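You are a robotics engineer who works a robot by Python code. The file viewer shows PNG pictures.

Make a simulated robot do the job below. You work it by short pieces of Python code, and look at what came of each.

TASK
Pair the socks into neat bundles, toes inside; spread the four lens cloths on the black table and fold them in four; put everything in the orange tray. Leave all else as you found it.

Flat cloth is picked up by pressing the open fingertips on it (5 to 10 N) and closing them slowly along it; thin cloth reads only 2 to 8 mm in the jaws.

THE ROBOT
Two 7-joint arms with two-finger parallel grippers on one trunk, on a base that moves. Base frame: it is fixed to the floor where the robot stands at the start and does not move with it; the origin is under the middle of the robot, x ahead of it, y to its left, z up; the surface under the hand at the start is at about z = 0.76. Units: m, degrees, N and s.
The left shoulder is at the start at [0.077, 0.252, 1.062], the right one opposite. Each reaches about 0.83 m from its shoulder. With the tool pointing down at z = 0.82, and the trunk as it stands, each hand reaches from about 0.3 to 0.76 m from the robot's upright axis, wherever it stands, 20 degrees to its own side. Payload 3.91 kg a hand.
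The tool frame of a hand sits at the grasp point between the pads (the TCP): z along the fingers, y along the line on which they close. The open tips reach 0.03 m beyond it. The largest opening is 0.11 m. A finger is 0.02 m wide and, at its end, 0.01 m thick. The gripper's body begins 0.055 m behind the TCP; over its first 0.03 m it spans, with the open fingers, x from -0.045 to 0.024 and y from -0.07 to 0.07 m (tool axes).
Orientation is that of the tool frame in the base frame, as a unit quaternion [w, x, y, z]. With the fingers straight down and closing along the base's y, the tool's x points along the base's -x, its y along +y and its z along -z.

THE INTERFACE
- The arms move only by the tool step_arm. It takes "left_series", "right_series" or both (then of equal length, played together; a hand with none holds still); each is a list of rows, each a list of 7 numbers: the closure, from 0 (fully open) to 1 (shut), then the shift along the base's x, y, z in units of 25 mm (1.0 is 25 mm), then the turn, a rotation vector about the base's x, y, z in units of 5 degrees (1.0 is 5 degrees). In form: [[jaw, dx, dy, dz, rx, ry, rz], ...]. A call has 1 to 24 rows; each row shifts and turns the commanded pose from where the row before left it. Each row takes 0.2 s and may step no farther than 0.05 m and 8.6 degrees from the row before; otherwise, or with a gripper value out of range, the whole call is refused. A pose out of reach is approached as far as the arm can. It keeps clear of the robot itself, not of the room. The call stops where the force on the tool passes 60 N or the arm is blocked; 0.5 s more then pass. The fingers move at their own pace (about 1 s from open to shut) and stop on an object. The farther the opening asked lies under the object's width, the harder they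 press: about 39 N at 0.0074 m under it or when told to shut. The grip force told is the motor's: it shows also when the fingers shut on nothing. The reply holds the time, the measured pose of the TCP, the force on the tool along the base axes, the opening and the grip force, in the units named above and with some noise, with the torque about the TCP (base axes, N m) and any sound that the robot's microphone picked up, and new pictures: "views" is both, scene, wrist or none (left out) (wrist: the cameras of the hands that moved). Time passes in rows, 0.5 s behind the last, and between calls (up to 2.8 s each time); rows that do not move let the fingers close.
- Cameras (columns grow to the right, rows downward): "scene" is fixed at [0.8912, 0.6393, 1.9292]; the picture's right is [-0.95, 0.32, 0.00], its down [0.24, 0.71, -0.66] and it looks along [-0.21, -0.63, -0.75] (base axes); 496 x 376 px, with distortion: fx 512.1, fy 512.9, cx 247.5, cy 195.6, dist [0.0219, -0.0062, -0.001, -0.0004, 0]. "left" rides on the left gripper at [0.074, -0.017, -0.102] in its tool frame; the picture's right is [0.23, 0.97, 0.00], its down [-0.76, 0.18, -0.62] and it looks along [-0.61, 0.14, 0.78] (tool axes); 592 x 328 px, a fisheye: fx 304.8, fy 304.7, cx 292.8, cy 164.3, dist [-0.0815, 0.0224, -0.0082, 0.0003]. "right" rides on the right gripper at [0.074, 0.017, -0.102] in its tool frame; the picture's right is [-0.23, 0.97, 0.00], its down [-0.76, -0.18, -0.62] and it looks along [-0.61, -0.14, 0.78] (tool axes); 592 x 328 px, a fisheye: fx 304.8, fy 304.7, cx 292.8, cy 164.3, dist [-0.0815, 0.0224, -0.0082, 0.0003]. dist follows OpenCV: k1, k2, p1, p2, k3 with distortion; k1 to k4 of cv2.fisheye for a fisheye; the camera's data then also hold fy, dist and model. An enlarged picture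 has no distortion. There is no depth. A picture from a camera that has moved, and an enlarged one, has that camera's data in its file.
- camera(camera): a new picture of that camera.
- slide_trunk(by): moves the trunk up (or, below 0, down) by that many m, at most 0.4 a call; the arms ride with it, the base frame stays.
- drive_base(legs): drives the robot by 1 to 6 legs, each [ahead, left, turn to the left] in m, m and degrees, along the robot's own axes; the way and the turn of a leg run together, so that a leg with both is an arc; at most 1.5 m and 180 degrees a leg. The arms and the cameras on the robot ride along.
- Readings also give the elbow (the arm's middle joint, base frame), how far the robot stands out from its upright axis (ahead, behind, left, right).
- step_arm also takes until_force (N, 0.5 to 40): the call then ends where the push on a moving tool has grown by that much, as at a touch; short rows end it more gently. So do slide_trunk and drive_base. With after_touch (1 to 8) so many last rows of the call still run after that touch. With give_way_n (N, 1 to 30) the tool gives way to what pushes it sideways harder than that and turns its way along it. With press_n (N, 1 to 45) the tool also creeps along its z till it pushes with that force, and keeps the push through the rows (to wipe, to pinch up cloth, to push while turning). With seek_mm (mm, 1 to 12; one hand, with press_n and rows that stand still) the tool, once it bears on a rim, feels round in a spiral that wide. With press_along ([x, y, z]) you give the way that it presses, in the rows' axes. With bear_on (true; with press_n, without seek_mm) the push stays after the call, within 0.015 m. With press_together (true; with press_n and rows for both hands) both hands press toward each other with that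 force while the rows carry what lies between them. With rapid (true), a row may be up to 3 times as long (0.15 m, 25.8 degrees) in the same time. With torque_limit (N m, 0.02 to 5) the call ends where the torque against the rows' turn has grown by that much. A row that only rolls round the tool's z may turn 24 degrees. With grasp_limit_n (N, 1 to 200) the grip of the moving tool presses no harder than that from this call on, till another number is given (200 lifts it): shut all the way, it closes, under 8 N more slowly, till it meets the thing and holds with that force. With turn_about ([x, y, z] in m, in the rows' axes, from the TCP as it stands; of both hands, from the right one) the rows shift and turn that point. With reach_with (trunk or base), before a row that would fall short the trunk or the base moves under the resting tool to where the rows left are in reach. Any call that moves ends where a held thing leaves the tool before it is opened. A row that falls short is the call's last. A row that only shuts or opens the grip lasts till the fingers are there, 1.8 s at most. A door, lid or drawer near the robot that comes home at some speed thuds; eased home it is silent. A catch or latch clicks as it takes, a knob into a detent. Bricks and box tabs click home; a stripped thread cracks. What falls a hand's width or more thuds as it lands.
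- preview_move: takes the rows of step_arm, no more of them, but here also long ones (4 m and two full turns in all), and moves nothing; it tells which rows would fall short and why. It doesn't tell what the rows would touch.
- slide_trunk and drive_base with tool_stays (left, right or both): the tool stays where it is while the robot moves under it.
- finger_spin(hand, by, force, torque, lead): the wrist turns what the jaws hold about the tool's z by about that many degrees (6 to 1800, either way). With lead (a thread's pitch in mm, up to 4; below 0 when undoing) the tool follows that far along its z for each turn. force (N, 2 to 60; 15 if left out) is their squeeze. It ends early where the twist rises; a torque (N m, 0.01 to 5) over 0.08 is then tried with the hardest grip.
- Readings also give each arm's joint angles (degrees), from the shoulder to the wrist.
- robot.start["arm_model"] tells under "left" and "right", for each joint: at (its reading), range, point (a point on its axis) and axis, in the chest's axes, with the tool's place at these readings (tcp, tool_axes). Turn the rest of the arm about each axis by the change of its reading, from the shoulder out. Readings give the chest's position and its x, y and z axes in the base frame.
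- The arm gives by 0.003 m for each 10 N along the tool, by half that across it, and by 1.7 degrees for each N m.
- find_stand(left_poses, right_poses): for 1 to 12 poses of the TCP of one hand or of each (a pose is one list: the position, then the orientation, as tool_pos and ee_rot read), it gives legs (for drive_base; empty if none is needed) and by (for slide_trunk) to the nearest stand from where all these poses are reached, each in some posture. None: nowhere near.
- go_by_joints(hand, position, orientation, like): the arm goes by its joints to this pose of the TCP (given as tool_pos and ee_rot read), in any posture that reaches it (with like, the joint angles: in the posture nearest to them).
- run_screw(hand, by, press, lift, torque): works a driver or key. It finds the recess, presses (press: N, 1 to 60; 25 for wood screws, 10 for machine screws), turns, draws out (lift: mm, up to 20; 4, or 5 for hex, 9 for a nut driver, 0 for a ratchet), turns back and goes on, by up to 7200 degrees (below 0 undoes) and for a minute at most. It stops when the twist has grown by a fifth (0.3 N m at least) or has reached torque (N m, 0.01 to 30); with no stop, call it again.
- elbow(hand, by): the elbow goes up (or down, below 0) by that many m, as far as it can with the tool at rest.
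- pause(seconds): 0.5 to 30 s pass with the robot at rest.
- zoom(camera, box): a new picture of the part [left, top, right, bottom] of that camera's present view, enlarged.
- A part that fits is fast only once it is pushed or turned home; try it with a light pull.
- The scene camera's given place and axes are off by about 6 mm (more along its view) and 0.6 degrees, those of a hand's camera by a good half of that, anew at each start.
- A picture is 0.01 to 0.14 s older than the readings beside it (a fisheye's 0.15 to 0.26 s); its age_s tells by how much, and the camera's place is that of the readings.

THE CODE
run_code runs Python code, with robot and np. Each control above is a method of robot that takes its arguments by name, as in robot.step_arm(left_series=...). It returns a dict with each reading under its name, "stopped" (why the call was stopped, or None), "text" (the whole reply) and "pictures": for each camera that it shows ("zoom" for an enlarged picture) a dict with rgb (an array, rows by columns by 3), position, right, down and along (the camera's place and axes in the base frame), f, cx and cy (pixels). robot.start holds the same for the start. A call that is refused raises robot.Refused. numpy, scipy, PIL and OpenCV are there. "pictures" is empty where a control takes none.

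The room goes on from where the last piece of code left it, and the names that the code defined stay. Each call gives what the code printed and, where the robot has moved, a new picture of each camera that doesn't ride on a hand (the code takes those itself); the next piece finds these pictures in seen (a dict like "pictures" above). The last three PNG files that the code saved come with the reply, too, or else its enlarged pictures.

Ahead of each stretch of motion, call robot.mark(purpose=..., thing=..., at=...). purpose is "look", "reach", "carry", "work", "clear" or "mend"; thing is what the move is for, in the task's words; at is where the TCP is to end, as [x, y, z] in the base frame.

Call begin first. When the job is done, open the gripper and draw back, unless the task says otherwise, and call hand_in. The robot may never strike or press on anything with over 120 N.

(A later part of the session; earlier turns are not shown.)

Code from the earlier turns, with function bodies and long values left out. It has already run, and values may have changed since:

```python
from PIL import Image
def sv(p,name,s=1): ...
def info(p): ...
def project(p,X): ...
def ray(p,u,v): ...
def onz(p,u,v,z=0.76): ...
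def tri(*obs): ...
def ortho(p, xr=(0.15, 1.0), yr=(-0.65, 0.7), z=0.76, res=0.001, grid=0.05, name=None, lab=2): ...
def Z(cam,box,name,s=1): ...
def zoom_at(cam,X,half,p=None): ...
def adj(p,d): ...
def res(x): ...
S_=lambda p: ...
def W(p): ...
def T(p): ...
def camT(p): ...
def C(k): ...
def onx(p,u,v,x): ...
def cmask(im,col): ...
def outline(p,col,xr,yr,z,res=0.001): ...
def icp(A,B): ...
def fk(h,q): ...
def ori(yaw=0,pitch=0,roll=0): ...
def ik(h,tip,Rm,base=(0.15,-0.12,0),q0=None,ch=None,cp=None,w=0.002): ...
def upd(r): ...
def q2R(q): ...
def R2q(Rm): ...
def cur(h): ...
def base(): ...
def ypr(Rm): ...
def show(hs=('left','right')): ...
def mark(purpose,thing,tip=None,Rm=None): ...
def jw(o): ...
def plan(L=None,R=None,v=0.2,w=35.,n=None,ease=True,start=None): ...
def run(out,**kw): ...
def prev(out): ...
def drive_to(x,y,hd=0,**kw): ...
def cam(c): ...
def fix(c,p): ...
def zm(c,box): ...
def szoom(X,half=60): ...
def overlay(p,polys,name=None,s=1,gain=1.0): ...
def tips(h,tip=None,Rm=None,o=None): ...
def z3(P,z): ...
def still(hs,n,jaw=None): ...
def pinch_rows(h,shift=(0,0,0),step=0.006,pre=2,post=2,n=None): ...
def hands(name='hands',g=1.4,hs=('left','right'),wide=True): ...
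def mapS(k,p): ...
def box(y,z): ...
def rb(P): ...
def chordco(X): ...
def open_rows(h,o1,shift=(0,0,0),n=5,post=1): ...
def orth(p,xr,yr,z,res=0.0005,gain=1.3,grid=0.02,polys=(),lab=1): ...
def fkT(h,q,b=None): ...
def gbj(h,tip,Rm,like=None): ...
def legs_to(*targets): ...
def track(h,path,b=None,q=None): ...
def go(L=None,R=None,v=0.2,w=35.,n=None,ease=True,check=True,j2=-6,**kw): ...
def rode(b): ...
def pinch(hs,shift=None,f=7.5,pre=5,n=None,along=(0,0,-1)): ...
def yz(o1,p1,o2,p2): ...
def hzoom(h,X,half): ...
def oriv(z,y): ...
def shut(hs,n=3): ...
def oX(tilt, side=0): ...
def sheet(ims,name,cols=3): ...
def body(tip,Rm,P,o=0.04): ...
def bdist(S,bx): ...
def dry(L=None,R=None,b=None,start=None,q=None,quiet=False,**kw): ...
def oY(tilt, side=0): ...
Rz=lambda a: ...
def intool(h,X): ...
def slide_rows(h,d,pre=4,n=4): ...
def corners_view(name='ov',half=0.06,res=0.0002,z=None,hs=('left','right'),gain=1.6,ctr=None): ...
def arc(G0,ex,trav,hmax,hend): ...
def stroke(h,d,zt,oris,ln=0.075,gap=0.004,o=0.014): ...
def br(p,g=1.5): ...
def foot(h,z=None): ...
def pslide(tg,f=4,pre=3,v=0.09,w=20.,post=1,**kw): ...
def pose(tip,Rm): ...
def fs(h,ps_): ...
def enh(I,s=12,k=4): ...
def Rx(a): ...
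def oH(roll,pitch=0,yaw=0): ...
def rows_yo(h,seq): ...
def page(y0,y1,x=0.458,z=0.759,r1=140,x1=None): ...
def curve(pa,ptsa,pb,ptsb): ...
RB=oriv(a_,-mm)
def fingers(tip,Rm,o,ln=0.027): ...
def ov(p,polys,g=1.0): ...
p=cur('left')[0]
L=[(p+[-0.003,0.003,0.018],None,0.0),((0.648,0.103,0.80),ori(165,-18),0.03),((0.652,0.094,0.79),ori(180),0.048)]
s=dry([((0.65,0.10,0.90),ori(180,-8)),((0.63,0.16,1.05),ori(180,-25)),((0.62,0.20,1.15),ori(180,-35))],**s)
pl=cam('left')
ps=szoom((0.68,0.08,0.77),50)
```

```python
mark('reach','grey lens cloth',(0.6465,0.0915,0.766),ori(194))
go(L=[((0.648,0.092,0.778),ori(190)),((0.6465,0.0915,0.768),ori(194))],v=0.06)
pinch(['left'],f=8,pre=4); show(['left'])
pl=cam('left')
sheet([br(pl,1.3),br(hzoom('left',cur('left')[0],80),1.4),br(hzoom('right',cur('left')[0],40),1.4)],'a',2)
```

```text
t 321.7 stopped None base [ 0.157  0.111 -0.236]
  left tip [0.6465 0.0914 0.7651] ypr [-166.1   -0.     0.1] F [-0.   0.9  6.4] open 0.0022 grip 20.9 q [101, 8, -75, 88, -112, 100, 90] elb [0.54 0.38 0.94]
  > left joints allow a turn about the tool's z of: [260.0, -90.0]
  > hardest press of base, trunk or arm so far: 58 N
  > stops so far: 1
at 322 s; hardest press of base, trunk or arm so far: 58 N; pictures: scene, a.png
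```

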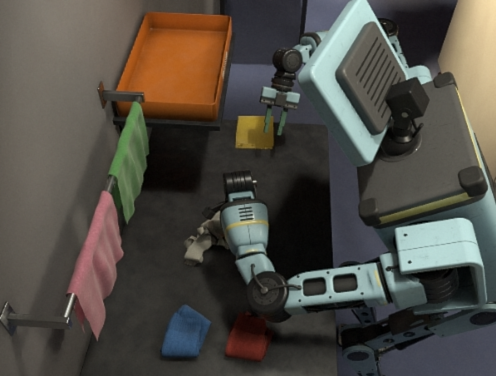

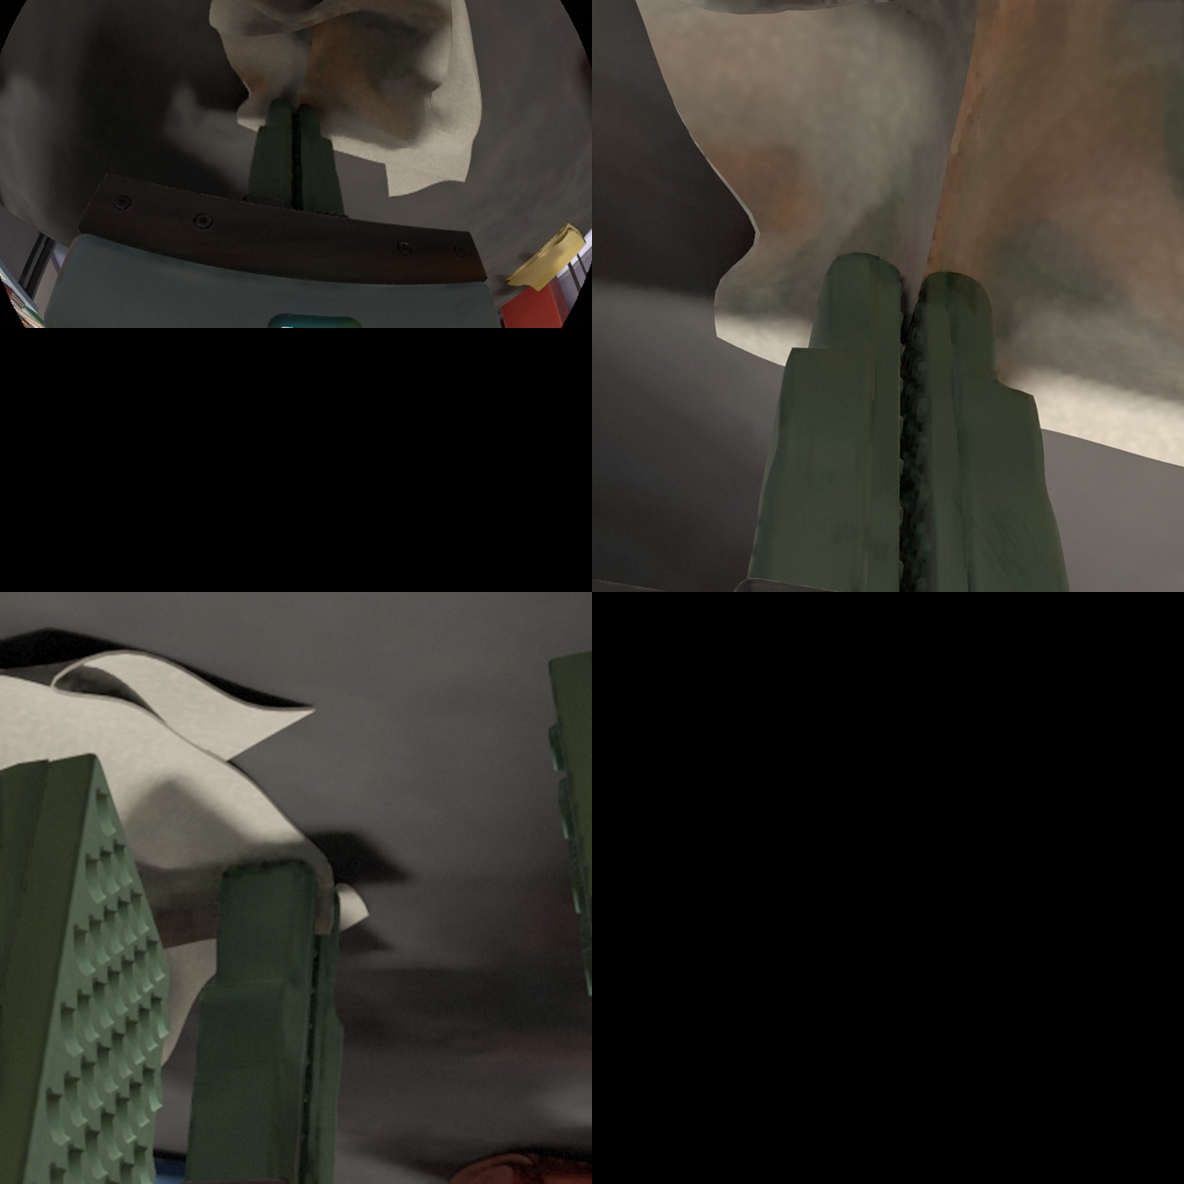

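```python
RH=ori(180,-35)
L=[((0.65,0.094,0.82),ori(192,-3)),((0.67,0.12,0.96),ori(185,-18)),((0.70,0.19,1.14),RH)]
s=dry(L,v=0.2); print(s['q'])
mark('work','grey lens cloth',(0.575,0.18,1.14),RH)
go(L,v=0.2); drive_to(0.03,0.10,0); robot.pause(seconds=0.5); upd(robot.pause(seconds=0.5)) if False else None
show()
X=cur('left')[0]-[0,0,0.17]
ps=szoom(X,85); pr=cam('right'); pl=cam('left')
sheet([br(ps,1.0),br(pr,1.2),br(pl,1.2),br(hzoom('right',X,110),1.2)],'a',2)
```

```text
left n 12 err 0.0002 min [100, 8, -76, 89, -112, 100, 71] max [136, 20, -60, 101, -107, 115, 91] elb [0.54 0.45 1.15] {}
   hand-hand 0.255
{'left': array([ 136.0551,   19.5319,  -59.9711,   99.5255, -107.6848,  114.5483,   71.0012]), 'right': array([ 94.2044,  90.951 , -62.9012, 120.6773, 117.5346, -64.8171, -69.4076])}
t 326.6 stopped None base [0.025 0.097 0.264]
  left tip [0.5709 0.1795 1.1368] ypr [-179.7  -35.2   -0.4] F [1.9 0.5 3.2] open 0.0022 grip 21.0 q [148, 23, -75, 99, -98, 103, 74] elb [0.39 0.46 1.2 ]
  right tip [ 0.4445 -0.2349  0.8806] ypr [ 96.5  34.1 -12.2] F [-0.2 -0.2  0. ] open 0.0305 grip 0.1 q [95, 91, -62, 121, 118, -65, -69] elb [ 0.13 -0.49  1.06]
  > hardest press of base, trunk or arm so far: 58 N
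  > stops so far: 1
at 331 s; hardest press of base, trunk or arm so far: 58 N; pictures: scene, a.png
```

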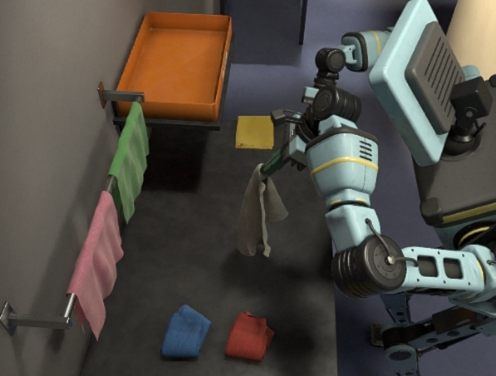

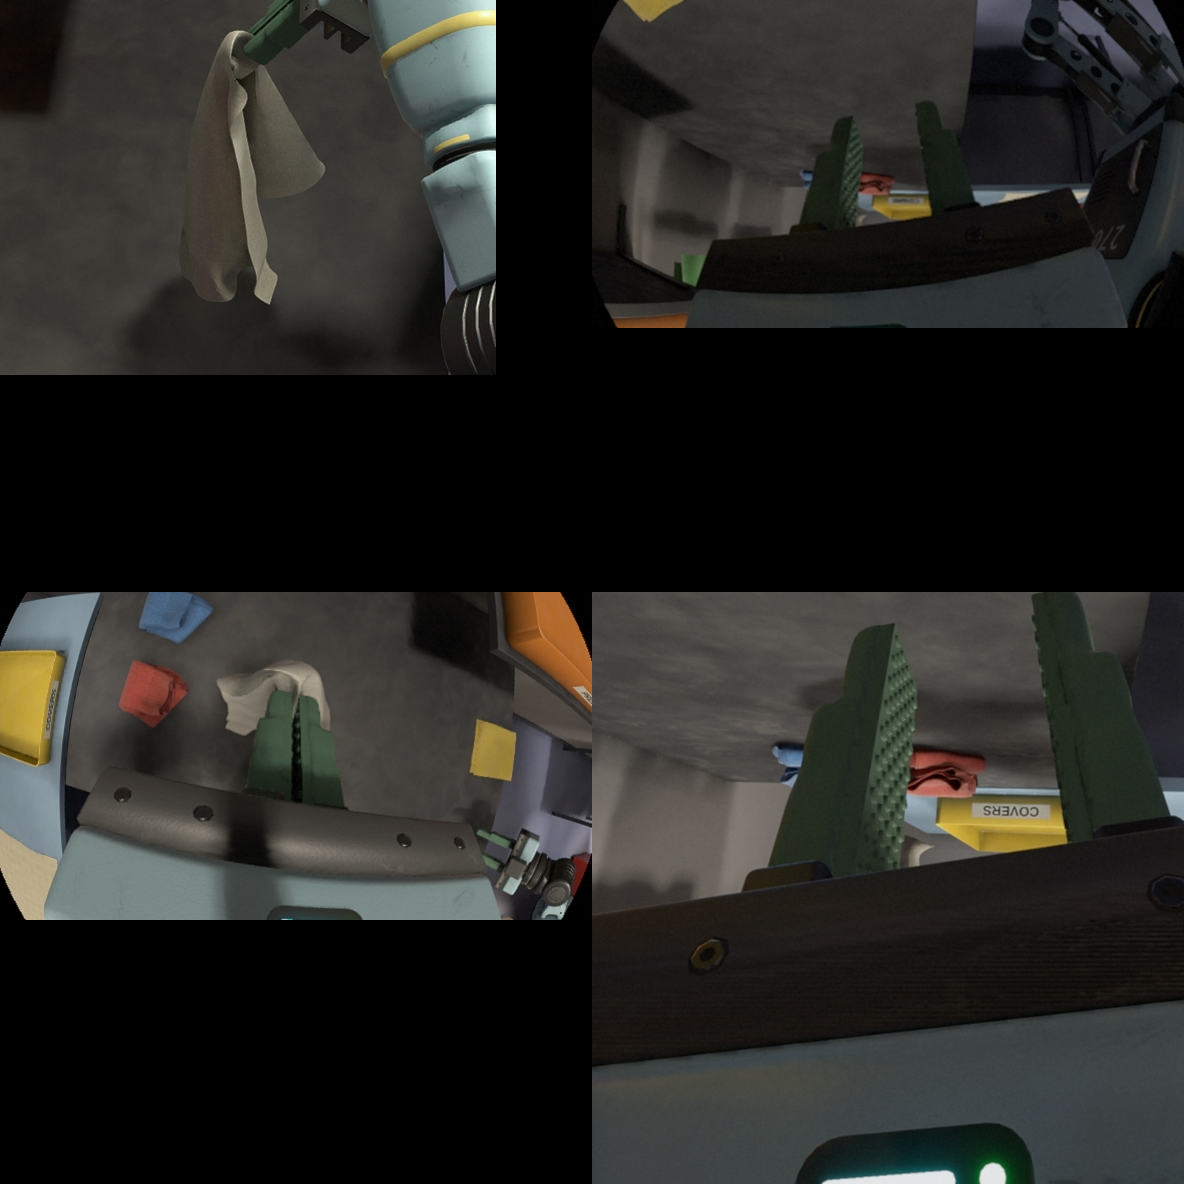

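```python
ps=szoom(cur('left')[0]-[0.02,0,0.13],50); pl=zm('left',[205,45,355,195])
sheet([enh(br(ps,1.4).resize((992,750),Image.LANCZOS),k=2),enh(br(pl,1.2).resize((750,750),Image.LANCZOS),k=2)],'a',2)
```

```text
at 331 s; hardest press of base, trunk or arm so far: 58 N; pictures: a.png
```

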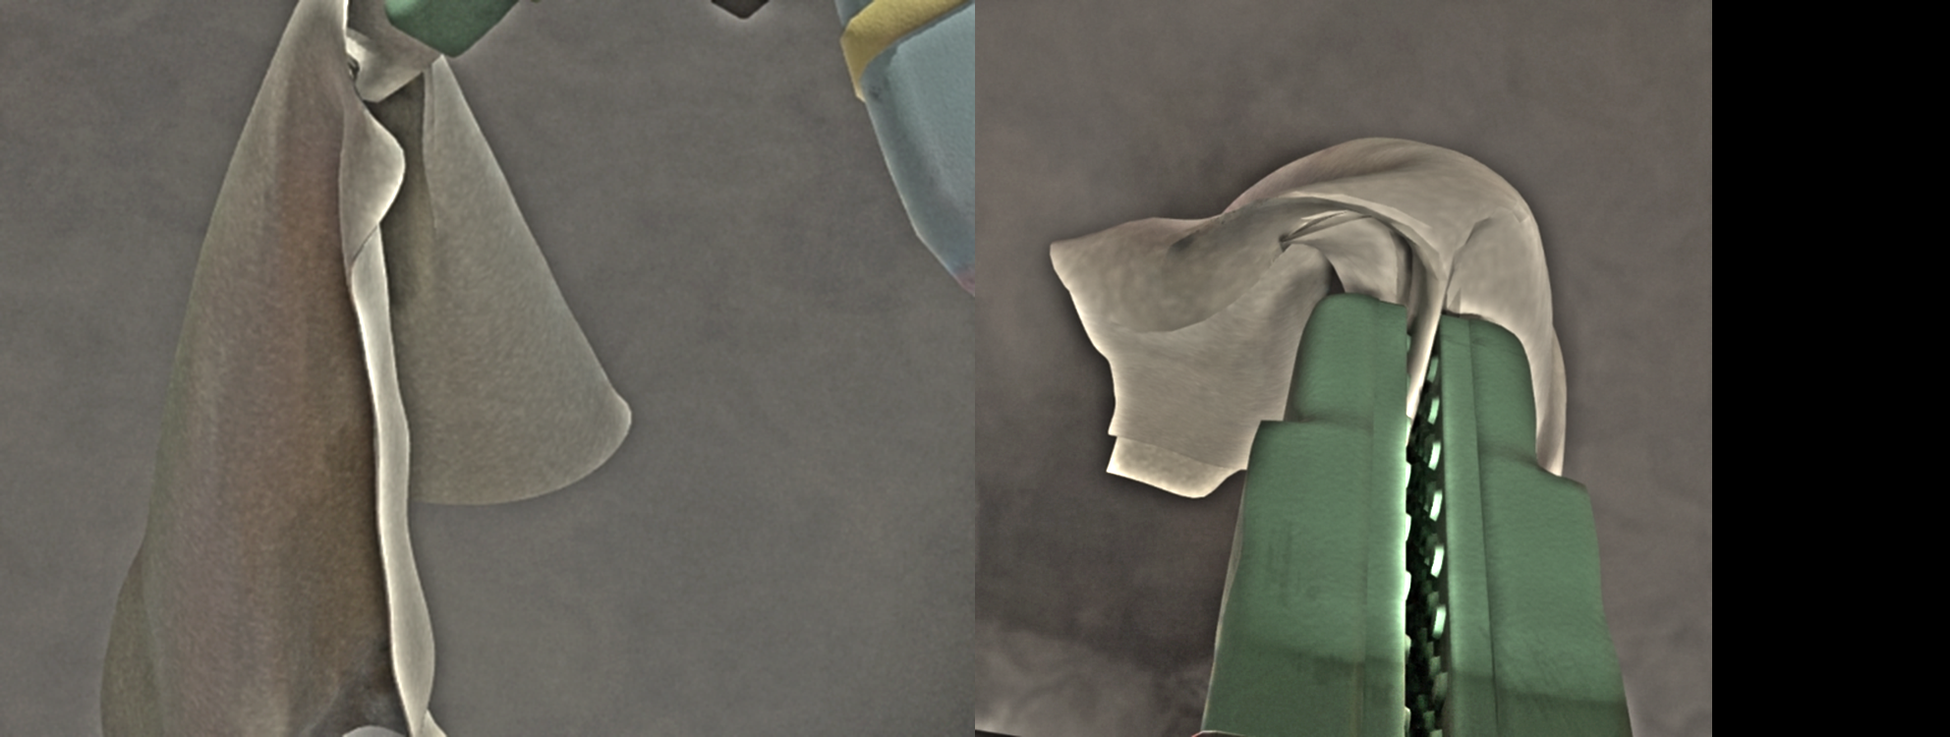

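```python
def oC(az,el=0):
    """tool pointing at azimuth az (0=+x', 90=+y'), el degrees downward; closing level; camera underneath"""
    return Rz(az-90)@oX(0,90-el)
print(oC(65,10).round(2))
R=[((0.455,-0.13,0.905),oC(72,35),0.03),((0.46,-0.01,0.925),oC(60,10),0.03)]
s=dry(R=R,v=0.2,w=45); print(s['q'])
print(onx(ps,315,205,0.50),onx(ps,315,205,0.52))
for zz in (0.93,0.95,0.97): print(onz(ps,315,205,zz))
```

```text
[[-0.07 -0.91  0.42]
 [-0.16  0.42  0.89]
 [-0.98  0.   -0.17]]
right n 9 err 0.0001 min [68, 72, -73, 120, 46, -65, -69] max [94, 91, -55, 141, 123, -10, 22] elb [ 0.19 -0.46  0.97] {}
   hand-hand 0.291
{'left': array([147.1412,  23.7549, -75.184 ,  99.4606, -97.846 , 102.2937,  73.7086]), 'right': array([ 68.1085,  71.7184, -54.5292, 141.1351,  46.1114, -11.8699,  21.7464])}
[ 0.5    -0.2258  0.5059] [0.52   0.1616 0.9771]
[0.518  0.1228 0.93  ]
[0.5188 0.1393 0.95  ]
[0.5197 0.1557 0.97  ]
at 331 s; hardest press of base, trunk or arm so far: 58 N; pictures: none, as the robot has not moved
```

```python
R=[((0.475,-0.12,0.905),oC(80,32),0.03),((0.505,0.0,0.925),oC(82,8),0.03)]
s=dry(R=R,v=0.2,w=45); print(s['q']['right'])
mark('reach','grey lens cloth',R[-1][0],R[-1][1])
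go(R=R,v=0.2,w=45); show(['right'])
pr=cam('right'); pr2=hzoom('right',(0.53,0.14,0.96),110); ps=szoom(cur('left')[0]-[0.02,0,0.13],50)
sheet([br(pr,1.4),enh(br(pr2,1.4),k=2),br(ps,1.3)],'a',2)
```

```text
right n 9 err 0.0001 min [82, 61, -64, 116, 117, -65, -74] max [94, 91, -61, 120, 143, -33, -60] elb [ 0.26 -0.43  0.96] {}
   hand-hand 0.286
[ 82.2831  61.0684 -60.7102 115.9442 143.1615 -33.4373 -74.1824]
t 333.3 stopped None base [0.025 0.097 0.264]
  right tip [0.5058 0.0002 0.9246] ypr [82.2 81.9 -0.2] F [-0.5 -0.3  0. ] open 0.0305 grip 0.0 q [82, 61, -59, 116, 142, -34, -73] elb [ 0.26 -0.43  0.95]
  > right joints allow a turn about the tool's z of: [260.0, -120.0]
  > hardest press of base, trunk or arm so far: 58 N
  > stops so far: 1
at 333 s; hardest press of base, trunk or arm so far: 58 N; pictures: scene, a.png
```

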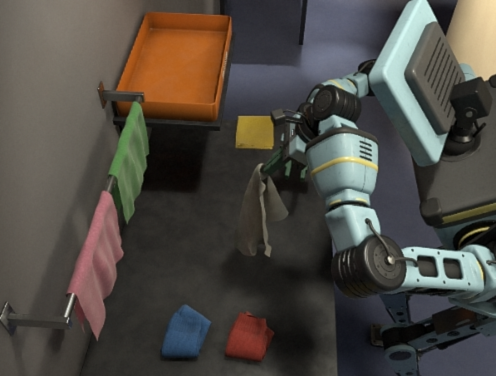

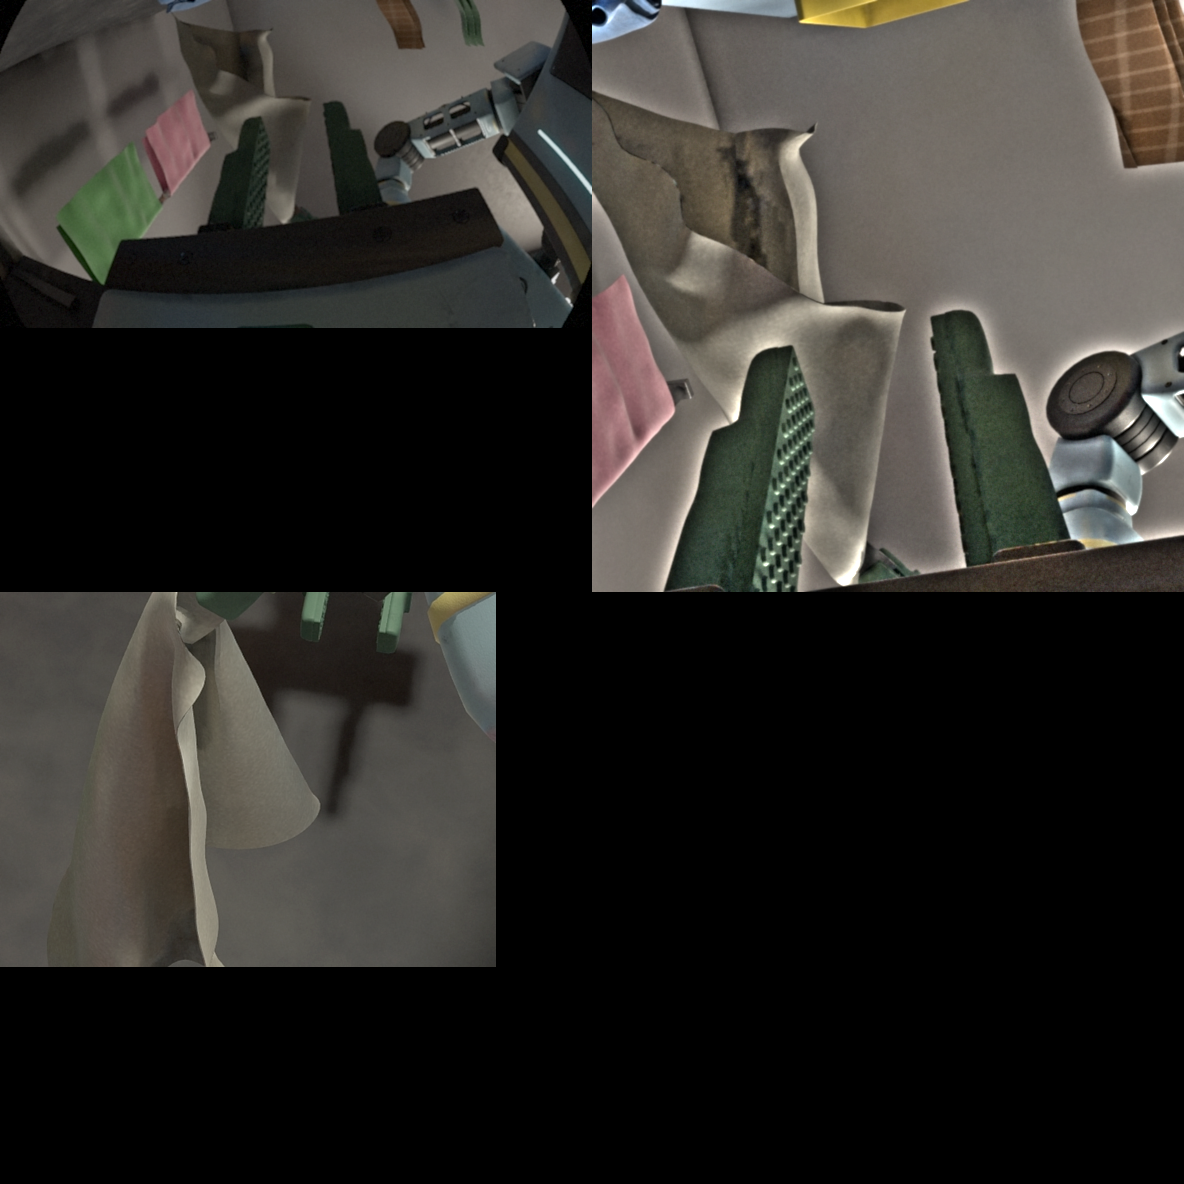

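```python
pa=hzoom('right',(0.56,0.23,0.85),50); pb=szoom((0.565,0.24,0.86),28); pc=zm('left',[205,65,285,145])
sheet([enh(br(pa,1.5),k=2),enh(br(pb,1.4),k=2),enh(br(pc,1.3),k=2)],'a',3)
print('D',tri((pr2,222,124),(szoom(cur('left')[0]-[0,0,0.17],85),269,302)))
```

```text
D (array([0.5566, 0.2324, 0.8879]), [0.0076, 0.0076])
at 333 s; hardest press of base, trunk or arm so far: 58 N; pictures: a.png
```

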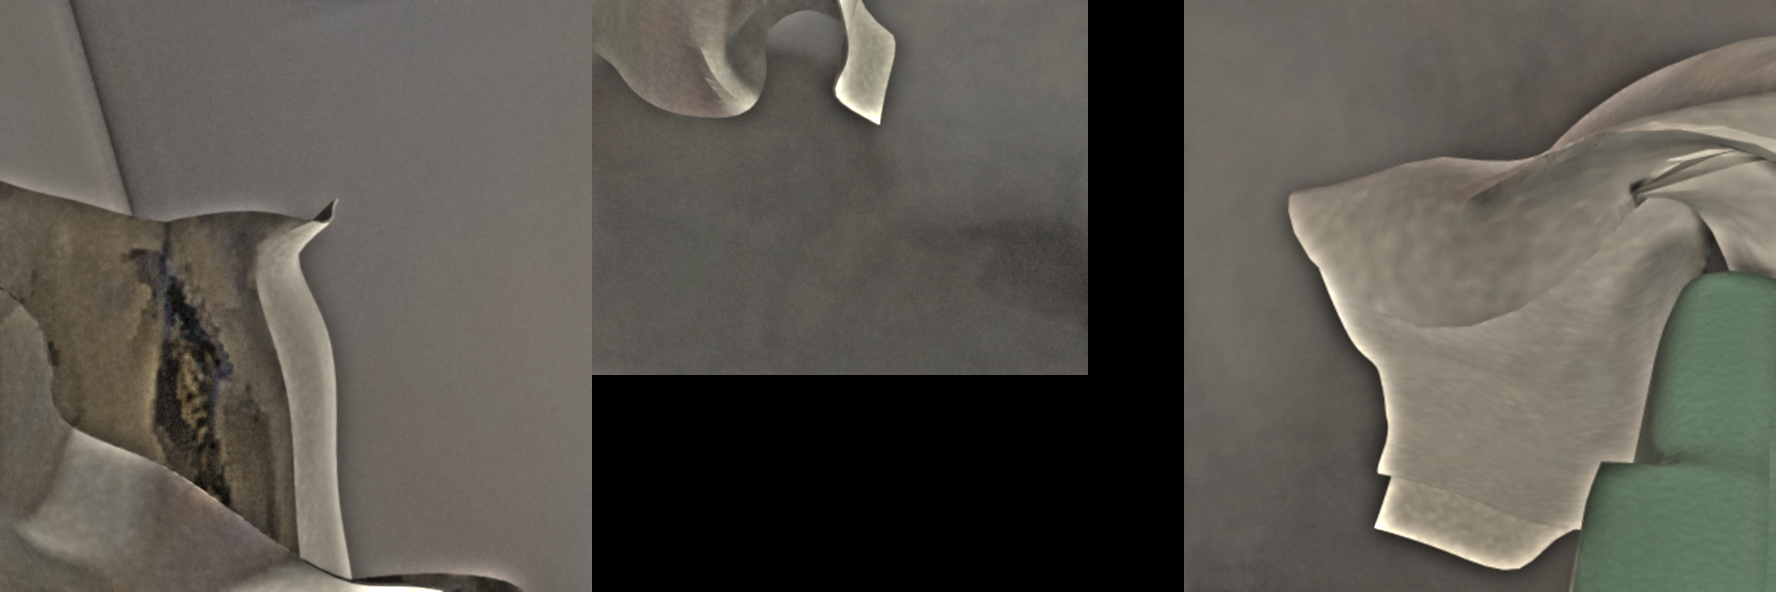

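```python
L=[((0.60,0.19,1.15),oX(55))]
s=dry(L,w=45); print(s['q']['left'])
mark('work','grey lens cloth',L[-1][0],L[-1][1])
go(L,w=45); upd(robot.pause(seconds=0.8)); show(['left'])
X=cur('left')[0]-[0,0,0.17]
ps=szoom(X,70); pr2=hzoom('right',X-[0,0,0.03],120); pl=zm('left',[190,0,400,200])
sheet([enh(br(ps,1.3).resize((783,592),Image.LANCZOS),k=2),enh(br(pr2,1.4).rotate(180),k=2),enh(br(pl,1.3),k=2)],'a',3)
```

```text
left n 13 err 0.0001 min [147, 23, -86, 99, -113, 89, -10] max [153, 29, -75, 110, -98, 102, 74] elb [0.36 0.49 1.22] {}
   hand-hand 0.275
[ 152.9852   29.4229  -86.3474  110.3097 -112.636    89.2211   -9.8162]
t 337.4 stopped None base [0.025 0.097 0.264]
  left tip [0.5999 0.1898 1.1499] ypr [ 90.3  -0.2 -55.1] F [2.1 0.5 4.6] open 0.0022 grip 21.4 q [153, 29, -86, 110, -112, 90, -10] elb [0.36 0.49 1.22]
  > hardest press of base, trunk or arm so far: 58 N
  > stops so far: 1
at 340 s; hardest press of base, trunk or arm so far: 58 N; pictures: scene, a.png
```

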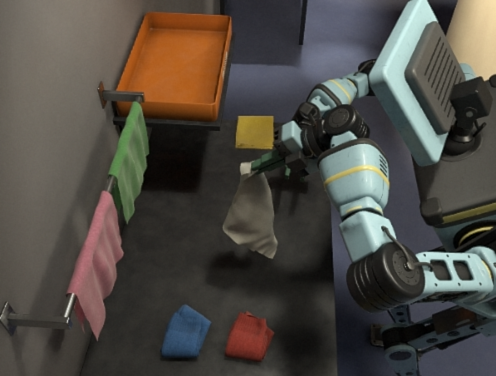

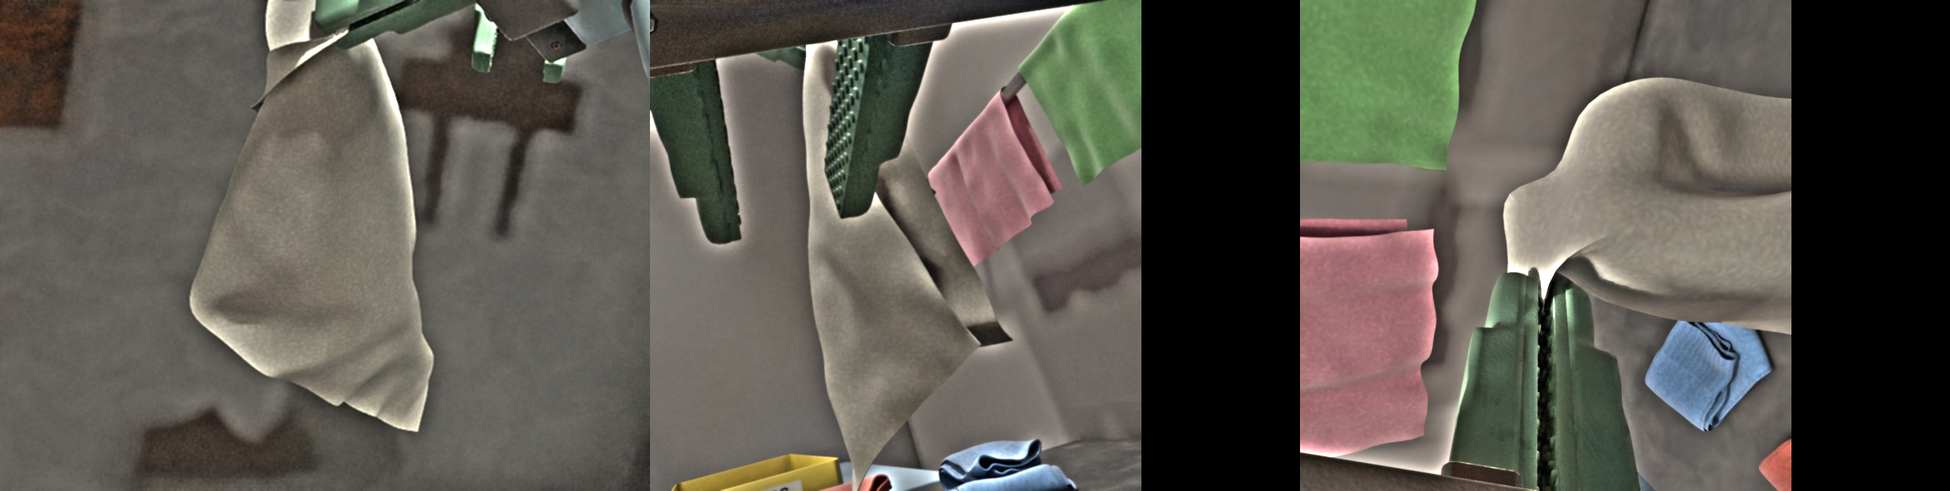

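```python
pa=hzoom('right',(0.61,0.17,0.90),62); pb=szoom((0.60,0.19,0.93),45); pl=cam('left')
sheet([enh(br(pa,1.5),k=2),enh(br(pb,1.4),k=2),br(pl,1.2)],'a',3)
```

```text
at 341 s; hardest press of base, trunk or arm so far: 58 N; pictures: a.png
```

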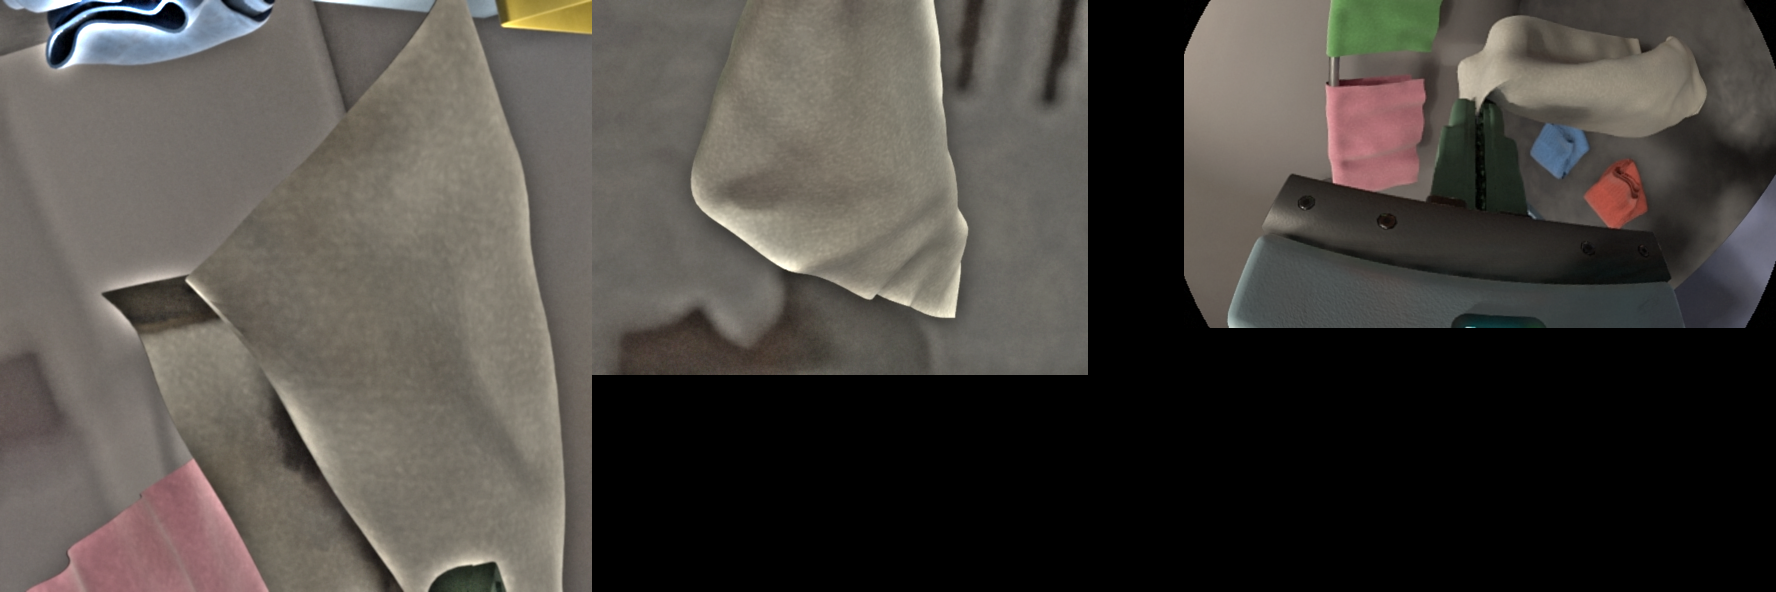

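```python
pl2=zm('left',[400,5,540,145]); 
for nm,uv in (('near',(188,280)),('behind',(104,293)),('C',(452,-8))):
    print(nm,'with left(455,39)',tri((pa,*uv),(pl,455,39)),'| left(487,38)',tri((pa,*uv),(pl,487,38)))
    print('     with scene tip',tri((pa,*uv),(pb,100,190)),'| scene low',tri((pa,*uv),(pb,363,317)),'| notch',tri((pa,*uv),(pb,280,298)))
sheet([enh(br(pl2,1.3),k=3),enh(br(zm('left',[260,0,400,140]),1.3),k=3)],'a',2)
```

```text
near with left(455,39) (array([0.642 , 0.1385, 0.8839]), [0.0079, 0.0079]) | left(487,38) (array([0.6144, 0.1108, 0.8793]), [0.0023, 0.0023])
     with scene tip (array([0.6622, 0.1711, 0.887 ]), [0.0092, 0.0092]) | scene low (array([0.5899, 0.1679, 0.8631]), [0.0555, 0.0555]) | notch (array([0.6142, 0.1761, 0.8685]), [0.0381, 0.0381])
behind with left(455,39) (array([0.6532, 0.1341, 0.8787]), [0.0017, 0.0017]) | left(487,38) (array([0.6231, 0.1059, 0.8751]), [0.0109, 0.0109])
     with scene tip (array([0.6709, 0.158 , 0.88  ]), [0.0006, 0.0006]) | scene low (array([0.5943, 0.1518, 0.8553]), [0.0646, 0.0646]) | notch (array([0.6201, 0.1608, 0.8608]), [0.0477, 0.0477])
C with left(455,39) (array([0.6018, 0.1468, 0.8575]), [0.0554, 0.0554]) | left(487,38) (array([0.5805, 0.1208, 0.8517]), [0.0396, 0.0396])
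     with scene tip (array([0.6143, 0.1639, 0.8518]), [0.0613, 0.0613]) | scene low (array([0.5517, 0.185 , 0.8336]), [0.007, 0.007]) | notch (array([0.5722, 0.1867, 0.8364]), [0.0127, 0.0127])
at 341 s; hardest press of base, trunk or arm so far: 58 N; pictures: a.png
```

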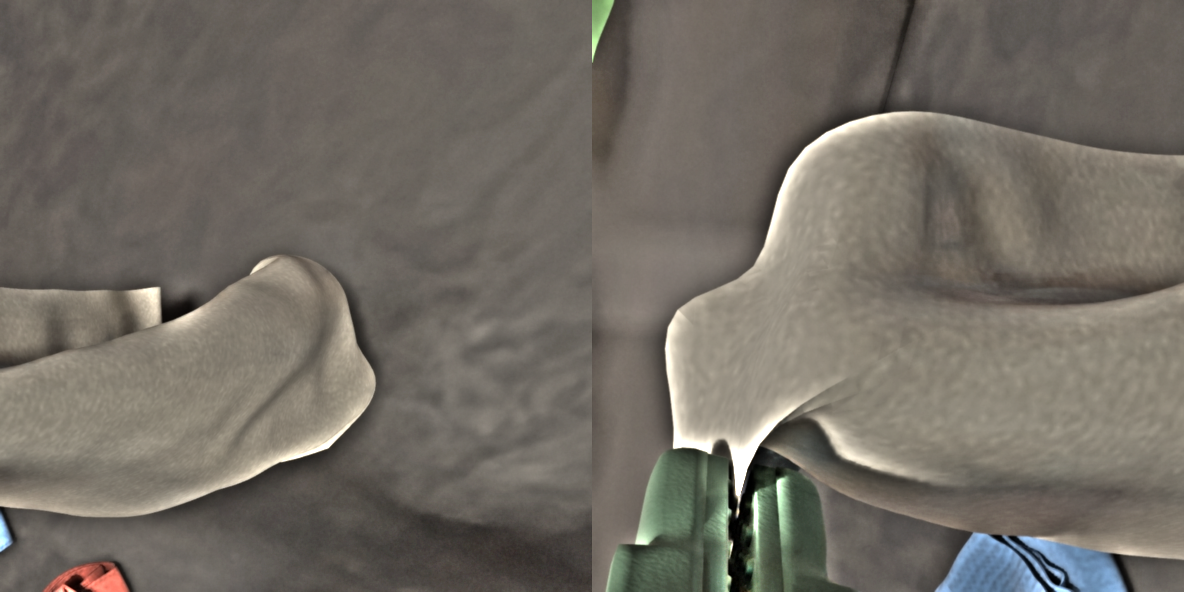

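```python
def edir(pa,a0,a1,pb,b0,b1):
    def rd(p,uv):
        r=ray(p,*uv); return np.asarray(r[1] if isinstance(r,tuple) else r,float)
    n1=np.cross(rd(pa,a0),rd(pa,a1)); n2=np.cross(rd(pb,b0),rd(pb,b1)); d=np.cross(n1,n2); d/=np.linalg.norm(d)
    X=tri((pa,*a0),(pb,*b0))[0]
    if np.dot(np.array(project(pa,X+0.005*d))-np.array(project(pa,X)),np.subtract(a1,a0))<0: d=-d
    return X,d,np.degrees(np.arccos(abs(n1@n2)/np.linalg.norm(n1)/np.linalg.norm(n2)))
print(edir(pa,(104,293),(188,275),pl2,(160,287),(161,322)))
print(edir(pa,(104,293),(170,415),pl2,(160,287),(20,288)))
```

```text
(array([0.6539, 0.135 , 0.8788]), array([-0.6047,  0.7937,  0.0656]), np.float64(70.28561887309455))
(array([0.6539, 0.135 , 0.8788]), array([-0.0792,  0.0505,  0.9956]), np.float64(37.75950374985333))
at 341 s; hardest press of base, trunk or arm so far: 58 N; pictures: none, as the robot has not moved
```

```python
RLh=Rz(-42)@oX(55)
L=[((0.55,0.19,1.17),RLh)]; R=[((0.546,0.05,0.912),oC(85,8),0.03)]
s=dry(L,R,v=0.1,w=28); print(s['q'])
mark('reach','grey lens cloth',R[-1][0],R[-1][1])
go(L,R,v=0.1,w=28); show()
Dg=np.array([0.553,0.113,0.899])
pa=hzoom('right',Dg,80); pl2=hzoom('left',Dg,60); pb=szoom(Dg,35)
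sheet([ov(pa,[(Dg,(255,0,0))],1.6),ov(pl2,[(Dg,(255,0,0))],1.3),ov(pb,[(Dg,(255,0,0))],1.4)],'a',3)
```

```text
left n 10 err 0.0001 min [145, 29, -86, 110, -113, 65, -55] max [153, 47, -74, 116, -90, 90, -10] elb [0.32 0.58 1.17] {}
right n 10 err 0.0002 min [81, 48, -63, 104, 138, -37, -73] max [86, 61, -59, 116, 142, -34, -72] elb [ 0.31 -0.38  0.93] {}
   hand-hand 0.286
{'left': array([145.4326,  47.3412, -73.5786, 115.1916, -89.7638,  65.39  , -55.2309]), 'right': array([ 86.4072,  48.2331, -63.2304, 104.2901, 138.2058, -37.0256, -72.0593])}
t 343.3 stopped None base [0.025 0.097 0.264]
  left tip [0.5503 0.1904 1.1697] ypr [ 47.6   0.2 -54.8] F [2.6 1.6 3.4] open 0.0022 grip 21.1 q [146, 47, -73, 115, -89, 66, -56] elb [0.33 0.57 1.16]
  right tip [0.5454 0.0497 0.9119] ypr [83.6 82.1  1.1] F [-0.2 -0.4  0.1] open 0.0305 grip 0.0 q [87, 49, -63, 106, 138, -36, -71] elb [ 0.31 -0.39  0.93]
  > left joints allow a turn about the tool's z of: [110.0, -220.0]
  > right joints allow a turn about the tool's z of: [260.0, -120.0]
  > hardest press of base, trunk or arm so far: 58 N
  > stops so far: 1
at 346 s; hardest press of base, trunk or arm so far: 58 N; pictures: scene, a.png
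```

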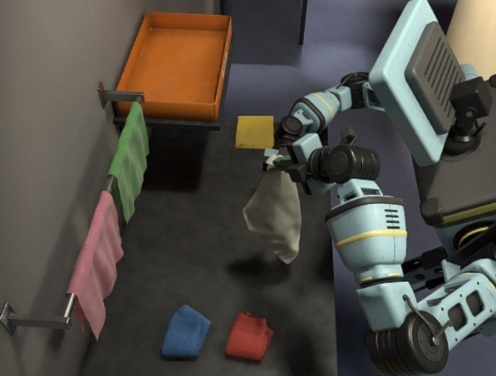

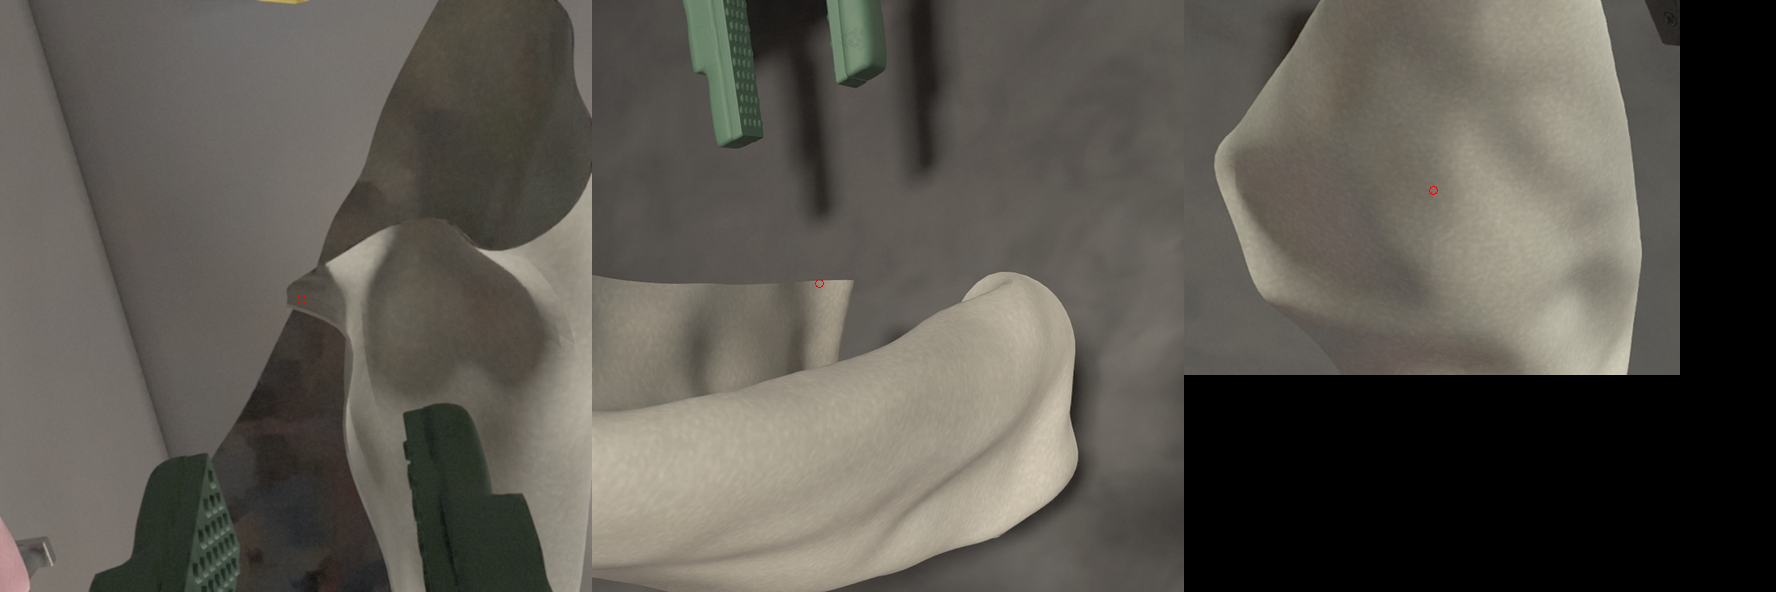

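```python
print(tri((pa,288,303),(pl2,260,281)),tri((pa,288,287),(pl2,260,281)))
p,Rm=cur('right')
for s_ in(-1,1):
    for a in (-0.01,0.01): print(np.round(project(pl2,p+Rm[:,1]*s_*0.0153+Rm[:,0]*a)))
pa=hzoom('right',Dg,80); pl2=hzoom('left',Dg,60)
sheet([ov(pa,[(Dg,(255,0,0))],1.6),ov(pl2,fingers(p,Rm,0.0305),1.3)],'a',2)
```

```text
(array([0.5497, 0.1145, 0.8968]), [0.0069, 0.0069]) (array([0.5497, 0.1142, 0.8939]), [0.0059, 0.0059])
[154. 125.]
[177. 127.]
[242.  76.]
[264.  80.]
at 348 s; hardest press of base, trunk or arm so far: 58 N; pictures: a.png
```

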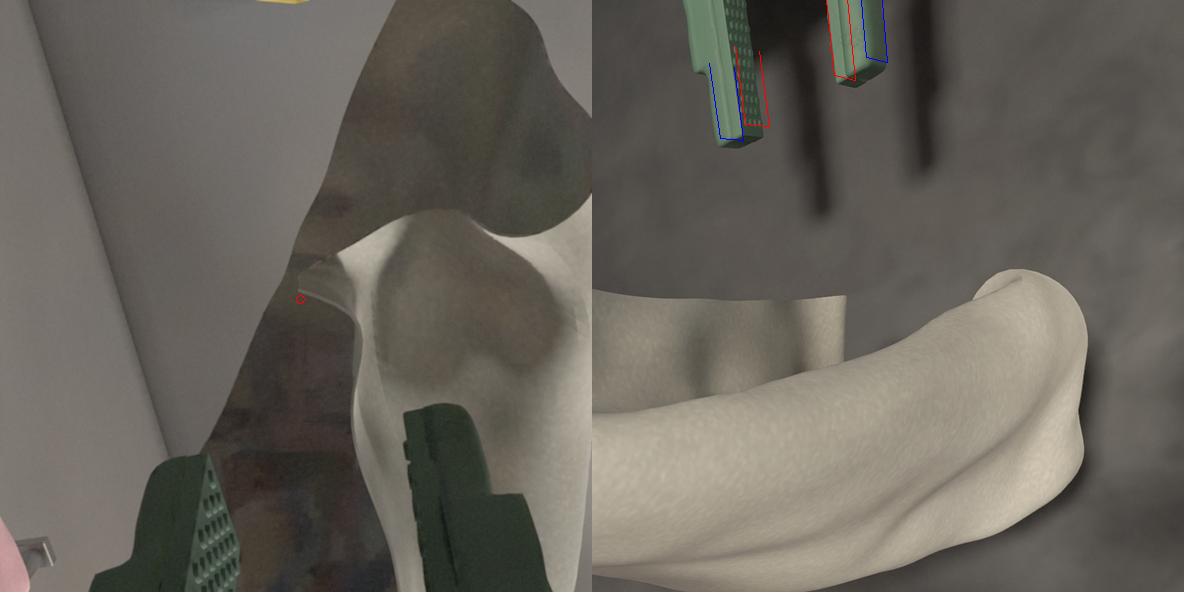

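```python
print(tri((pa,299,289),(pl2,253,296)))
print(edir(pa,(299,289),(385,222),pl2,(253,296),(252,360)))
print(edir(pa,(299,289),(355,320),pl2,(253,296),(205,297)))
print(curve(pa,[(355,330),(355,400),(362,470)],pl2,[(253,296),(160,300),(80,297),(0,288)]))
for y in (0.11,0.12,0.13):
    r=ray(pa,299,289); print(y, pa['position'] if 'position' in pa else None, r); break
```

```text
(array([0.5502, 0.12  , 0.8966]), [0.0042, 0.0042])
(array([0.5502, 0.12  , 0.8966]), array([0.0953, 0.9817, 0.1648]), np.float64(86.2090281792018))
(array([0.5502, 0.12  , 0.8966]), array([-0.6534,  0.3421,  0.6753]), np.float64(87.65873405852354))
(355, 330) [0.5443 0.1231 0.9102] 0.0001
(355, 400) [0.5476 0.123  0.9261] 0.0001
(362, 470) [0.5497 0.1236 0.944 ] 0.0
[[0.5443 0.1231 0.9102]
 [0.5476 0.123  0.9261]
 [0.5497 0.1236 0.944 ]]
0.11 [ 0.5159 -0.0891  0.8549] [0.1765 0.9638 0.2001]
at 348 s; hardest press of base, trunk or arm so far: 58 N; pictures: none, as the robot has not moved
```

```python
tg=np.array([0.553,0.144,0.910])
mark('reach','grey lens cloth',tg,oC(85,6))
go(R=[(tg,oC(85,6))],v=0.1)
pa=hzoom('right',tg,70)
shut(['right'],2); show(['right'])
sheet([br(pa,1.6),br(hzoom('right',tg,70),1.6),br(hzoom('left',tg,60),1.3)],'a',3)
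```

```text
t 350.9 stopped None base [0.025 0.097 0.264]
  right tip [0.553  0.1438 0.9093] ypr [85. 84.  0.] F [-0.3 -0.3  0. ] open 0.0016 grip 39.2 q [92, 36, -71, 101, 134, -27, -68] elb [ 0.36 -0.33  0.92]
  > right joints allow a turn about the tool's z of: [260.0, -120.0]
  > hardest press of base, trunk or arm so far: 58 N
  > stops so far: 1
at 351 s; hardest press of base, trunk or arm so far: 58 N; pictures: scene, a.png
```

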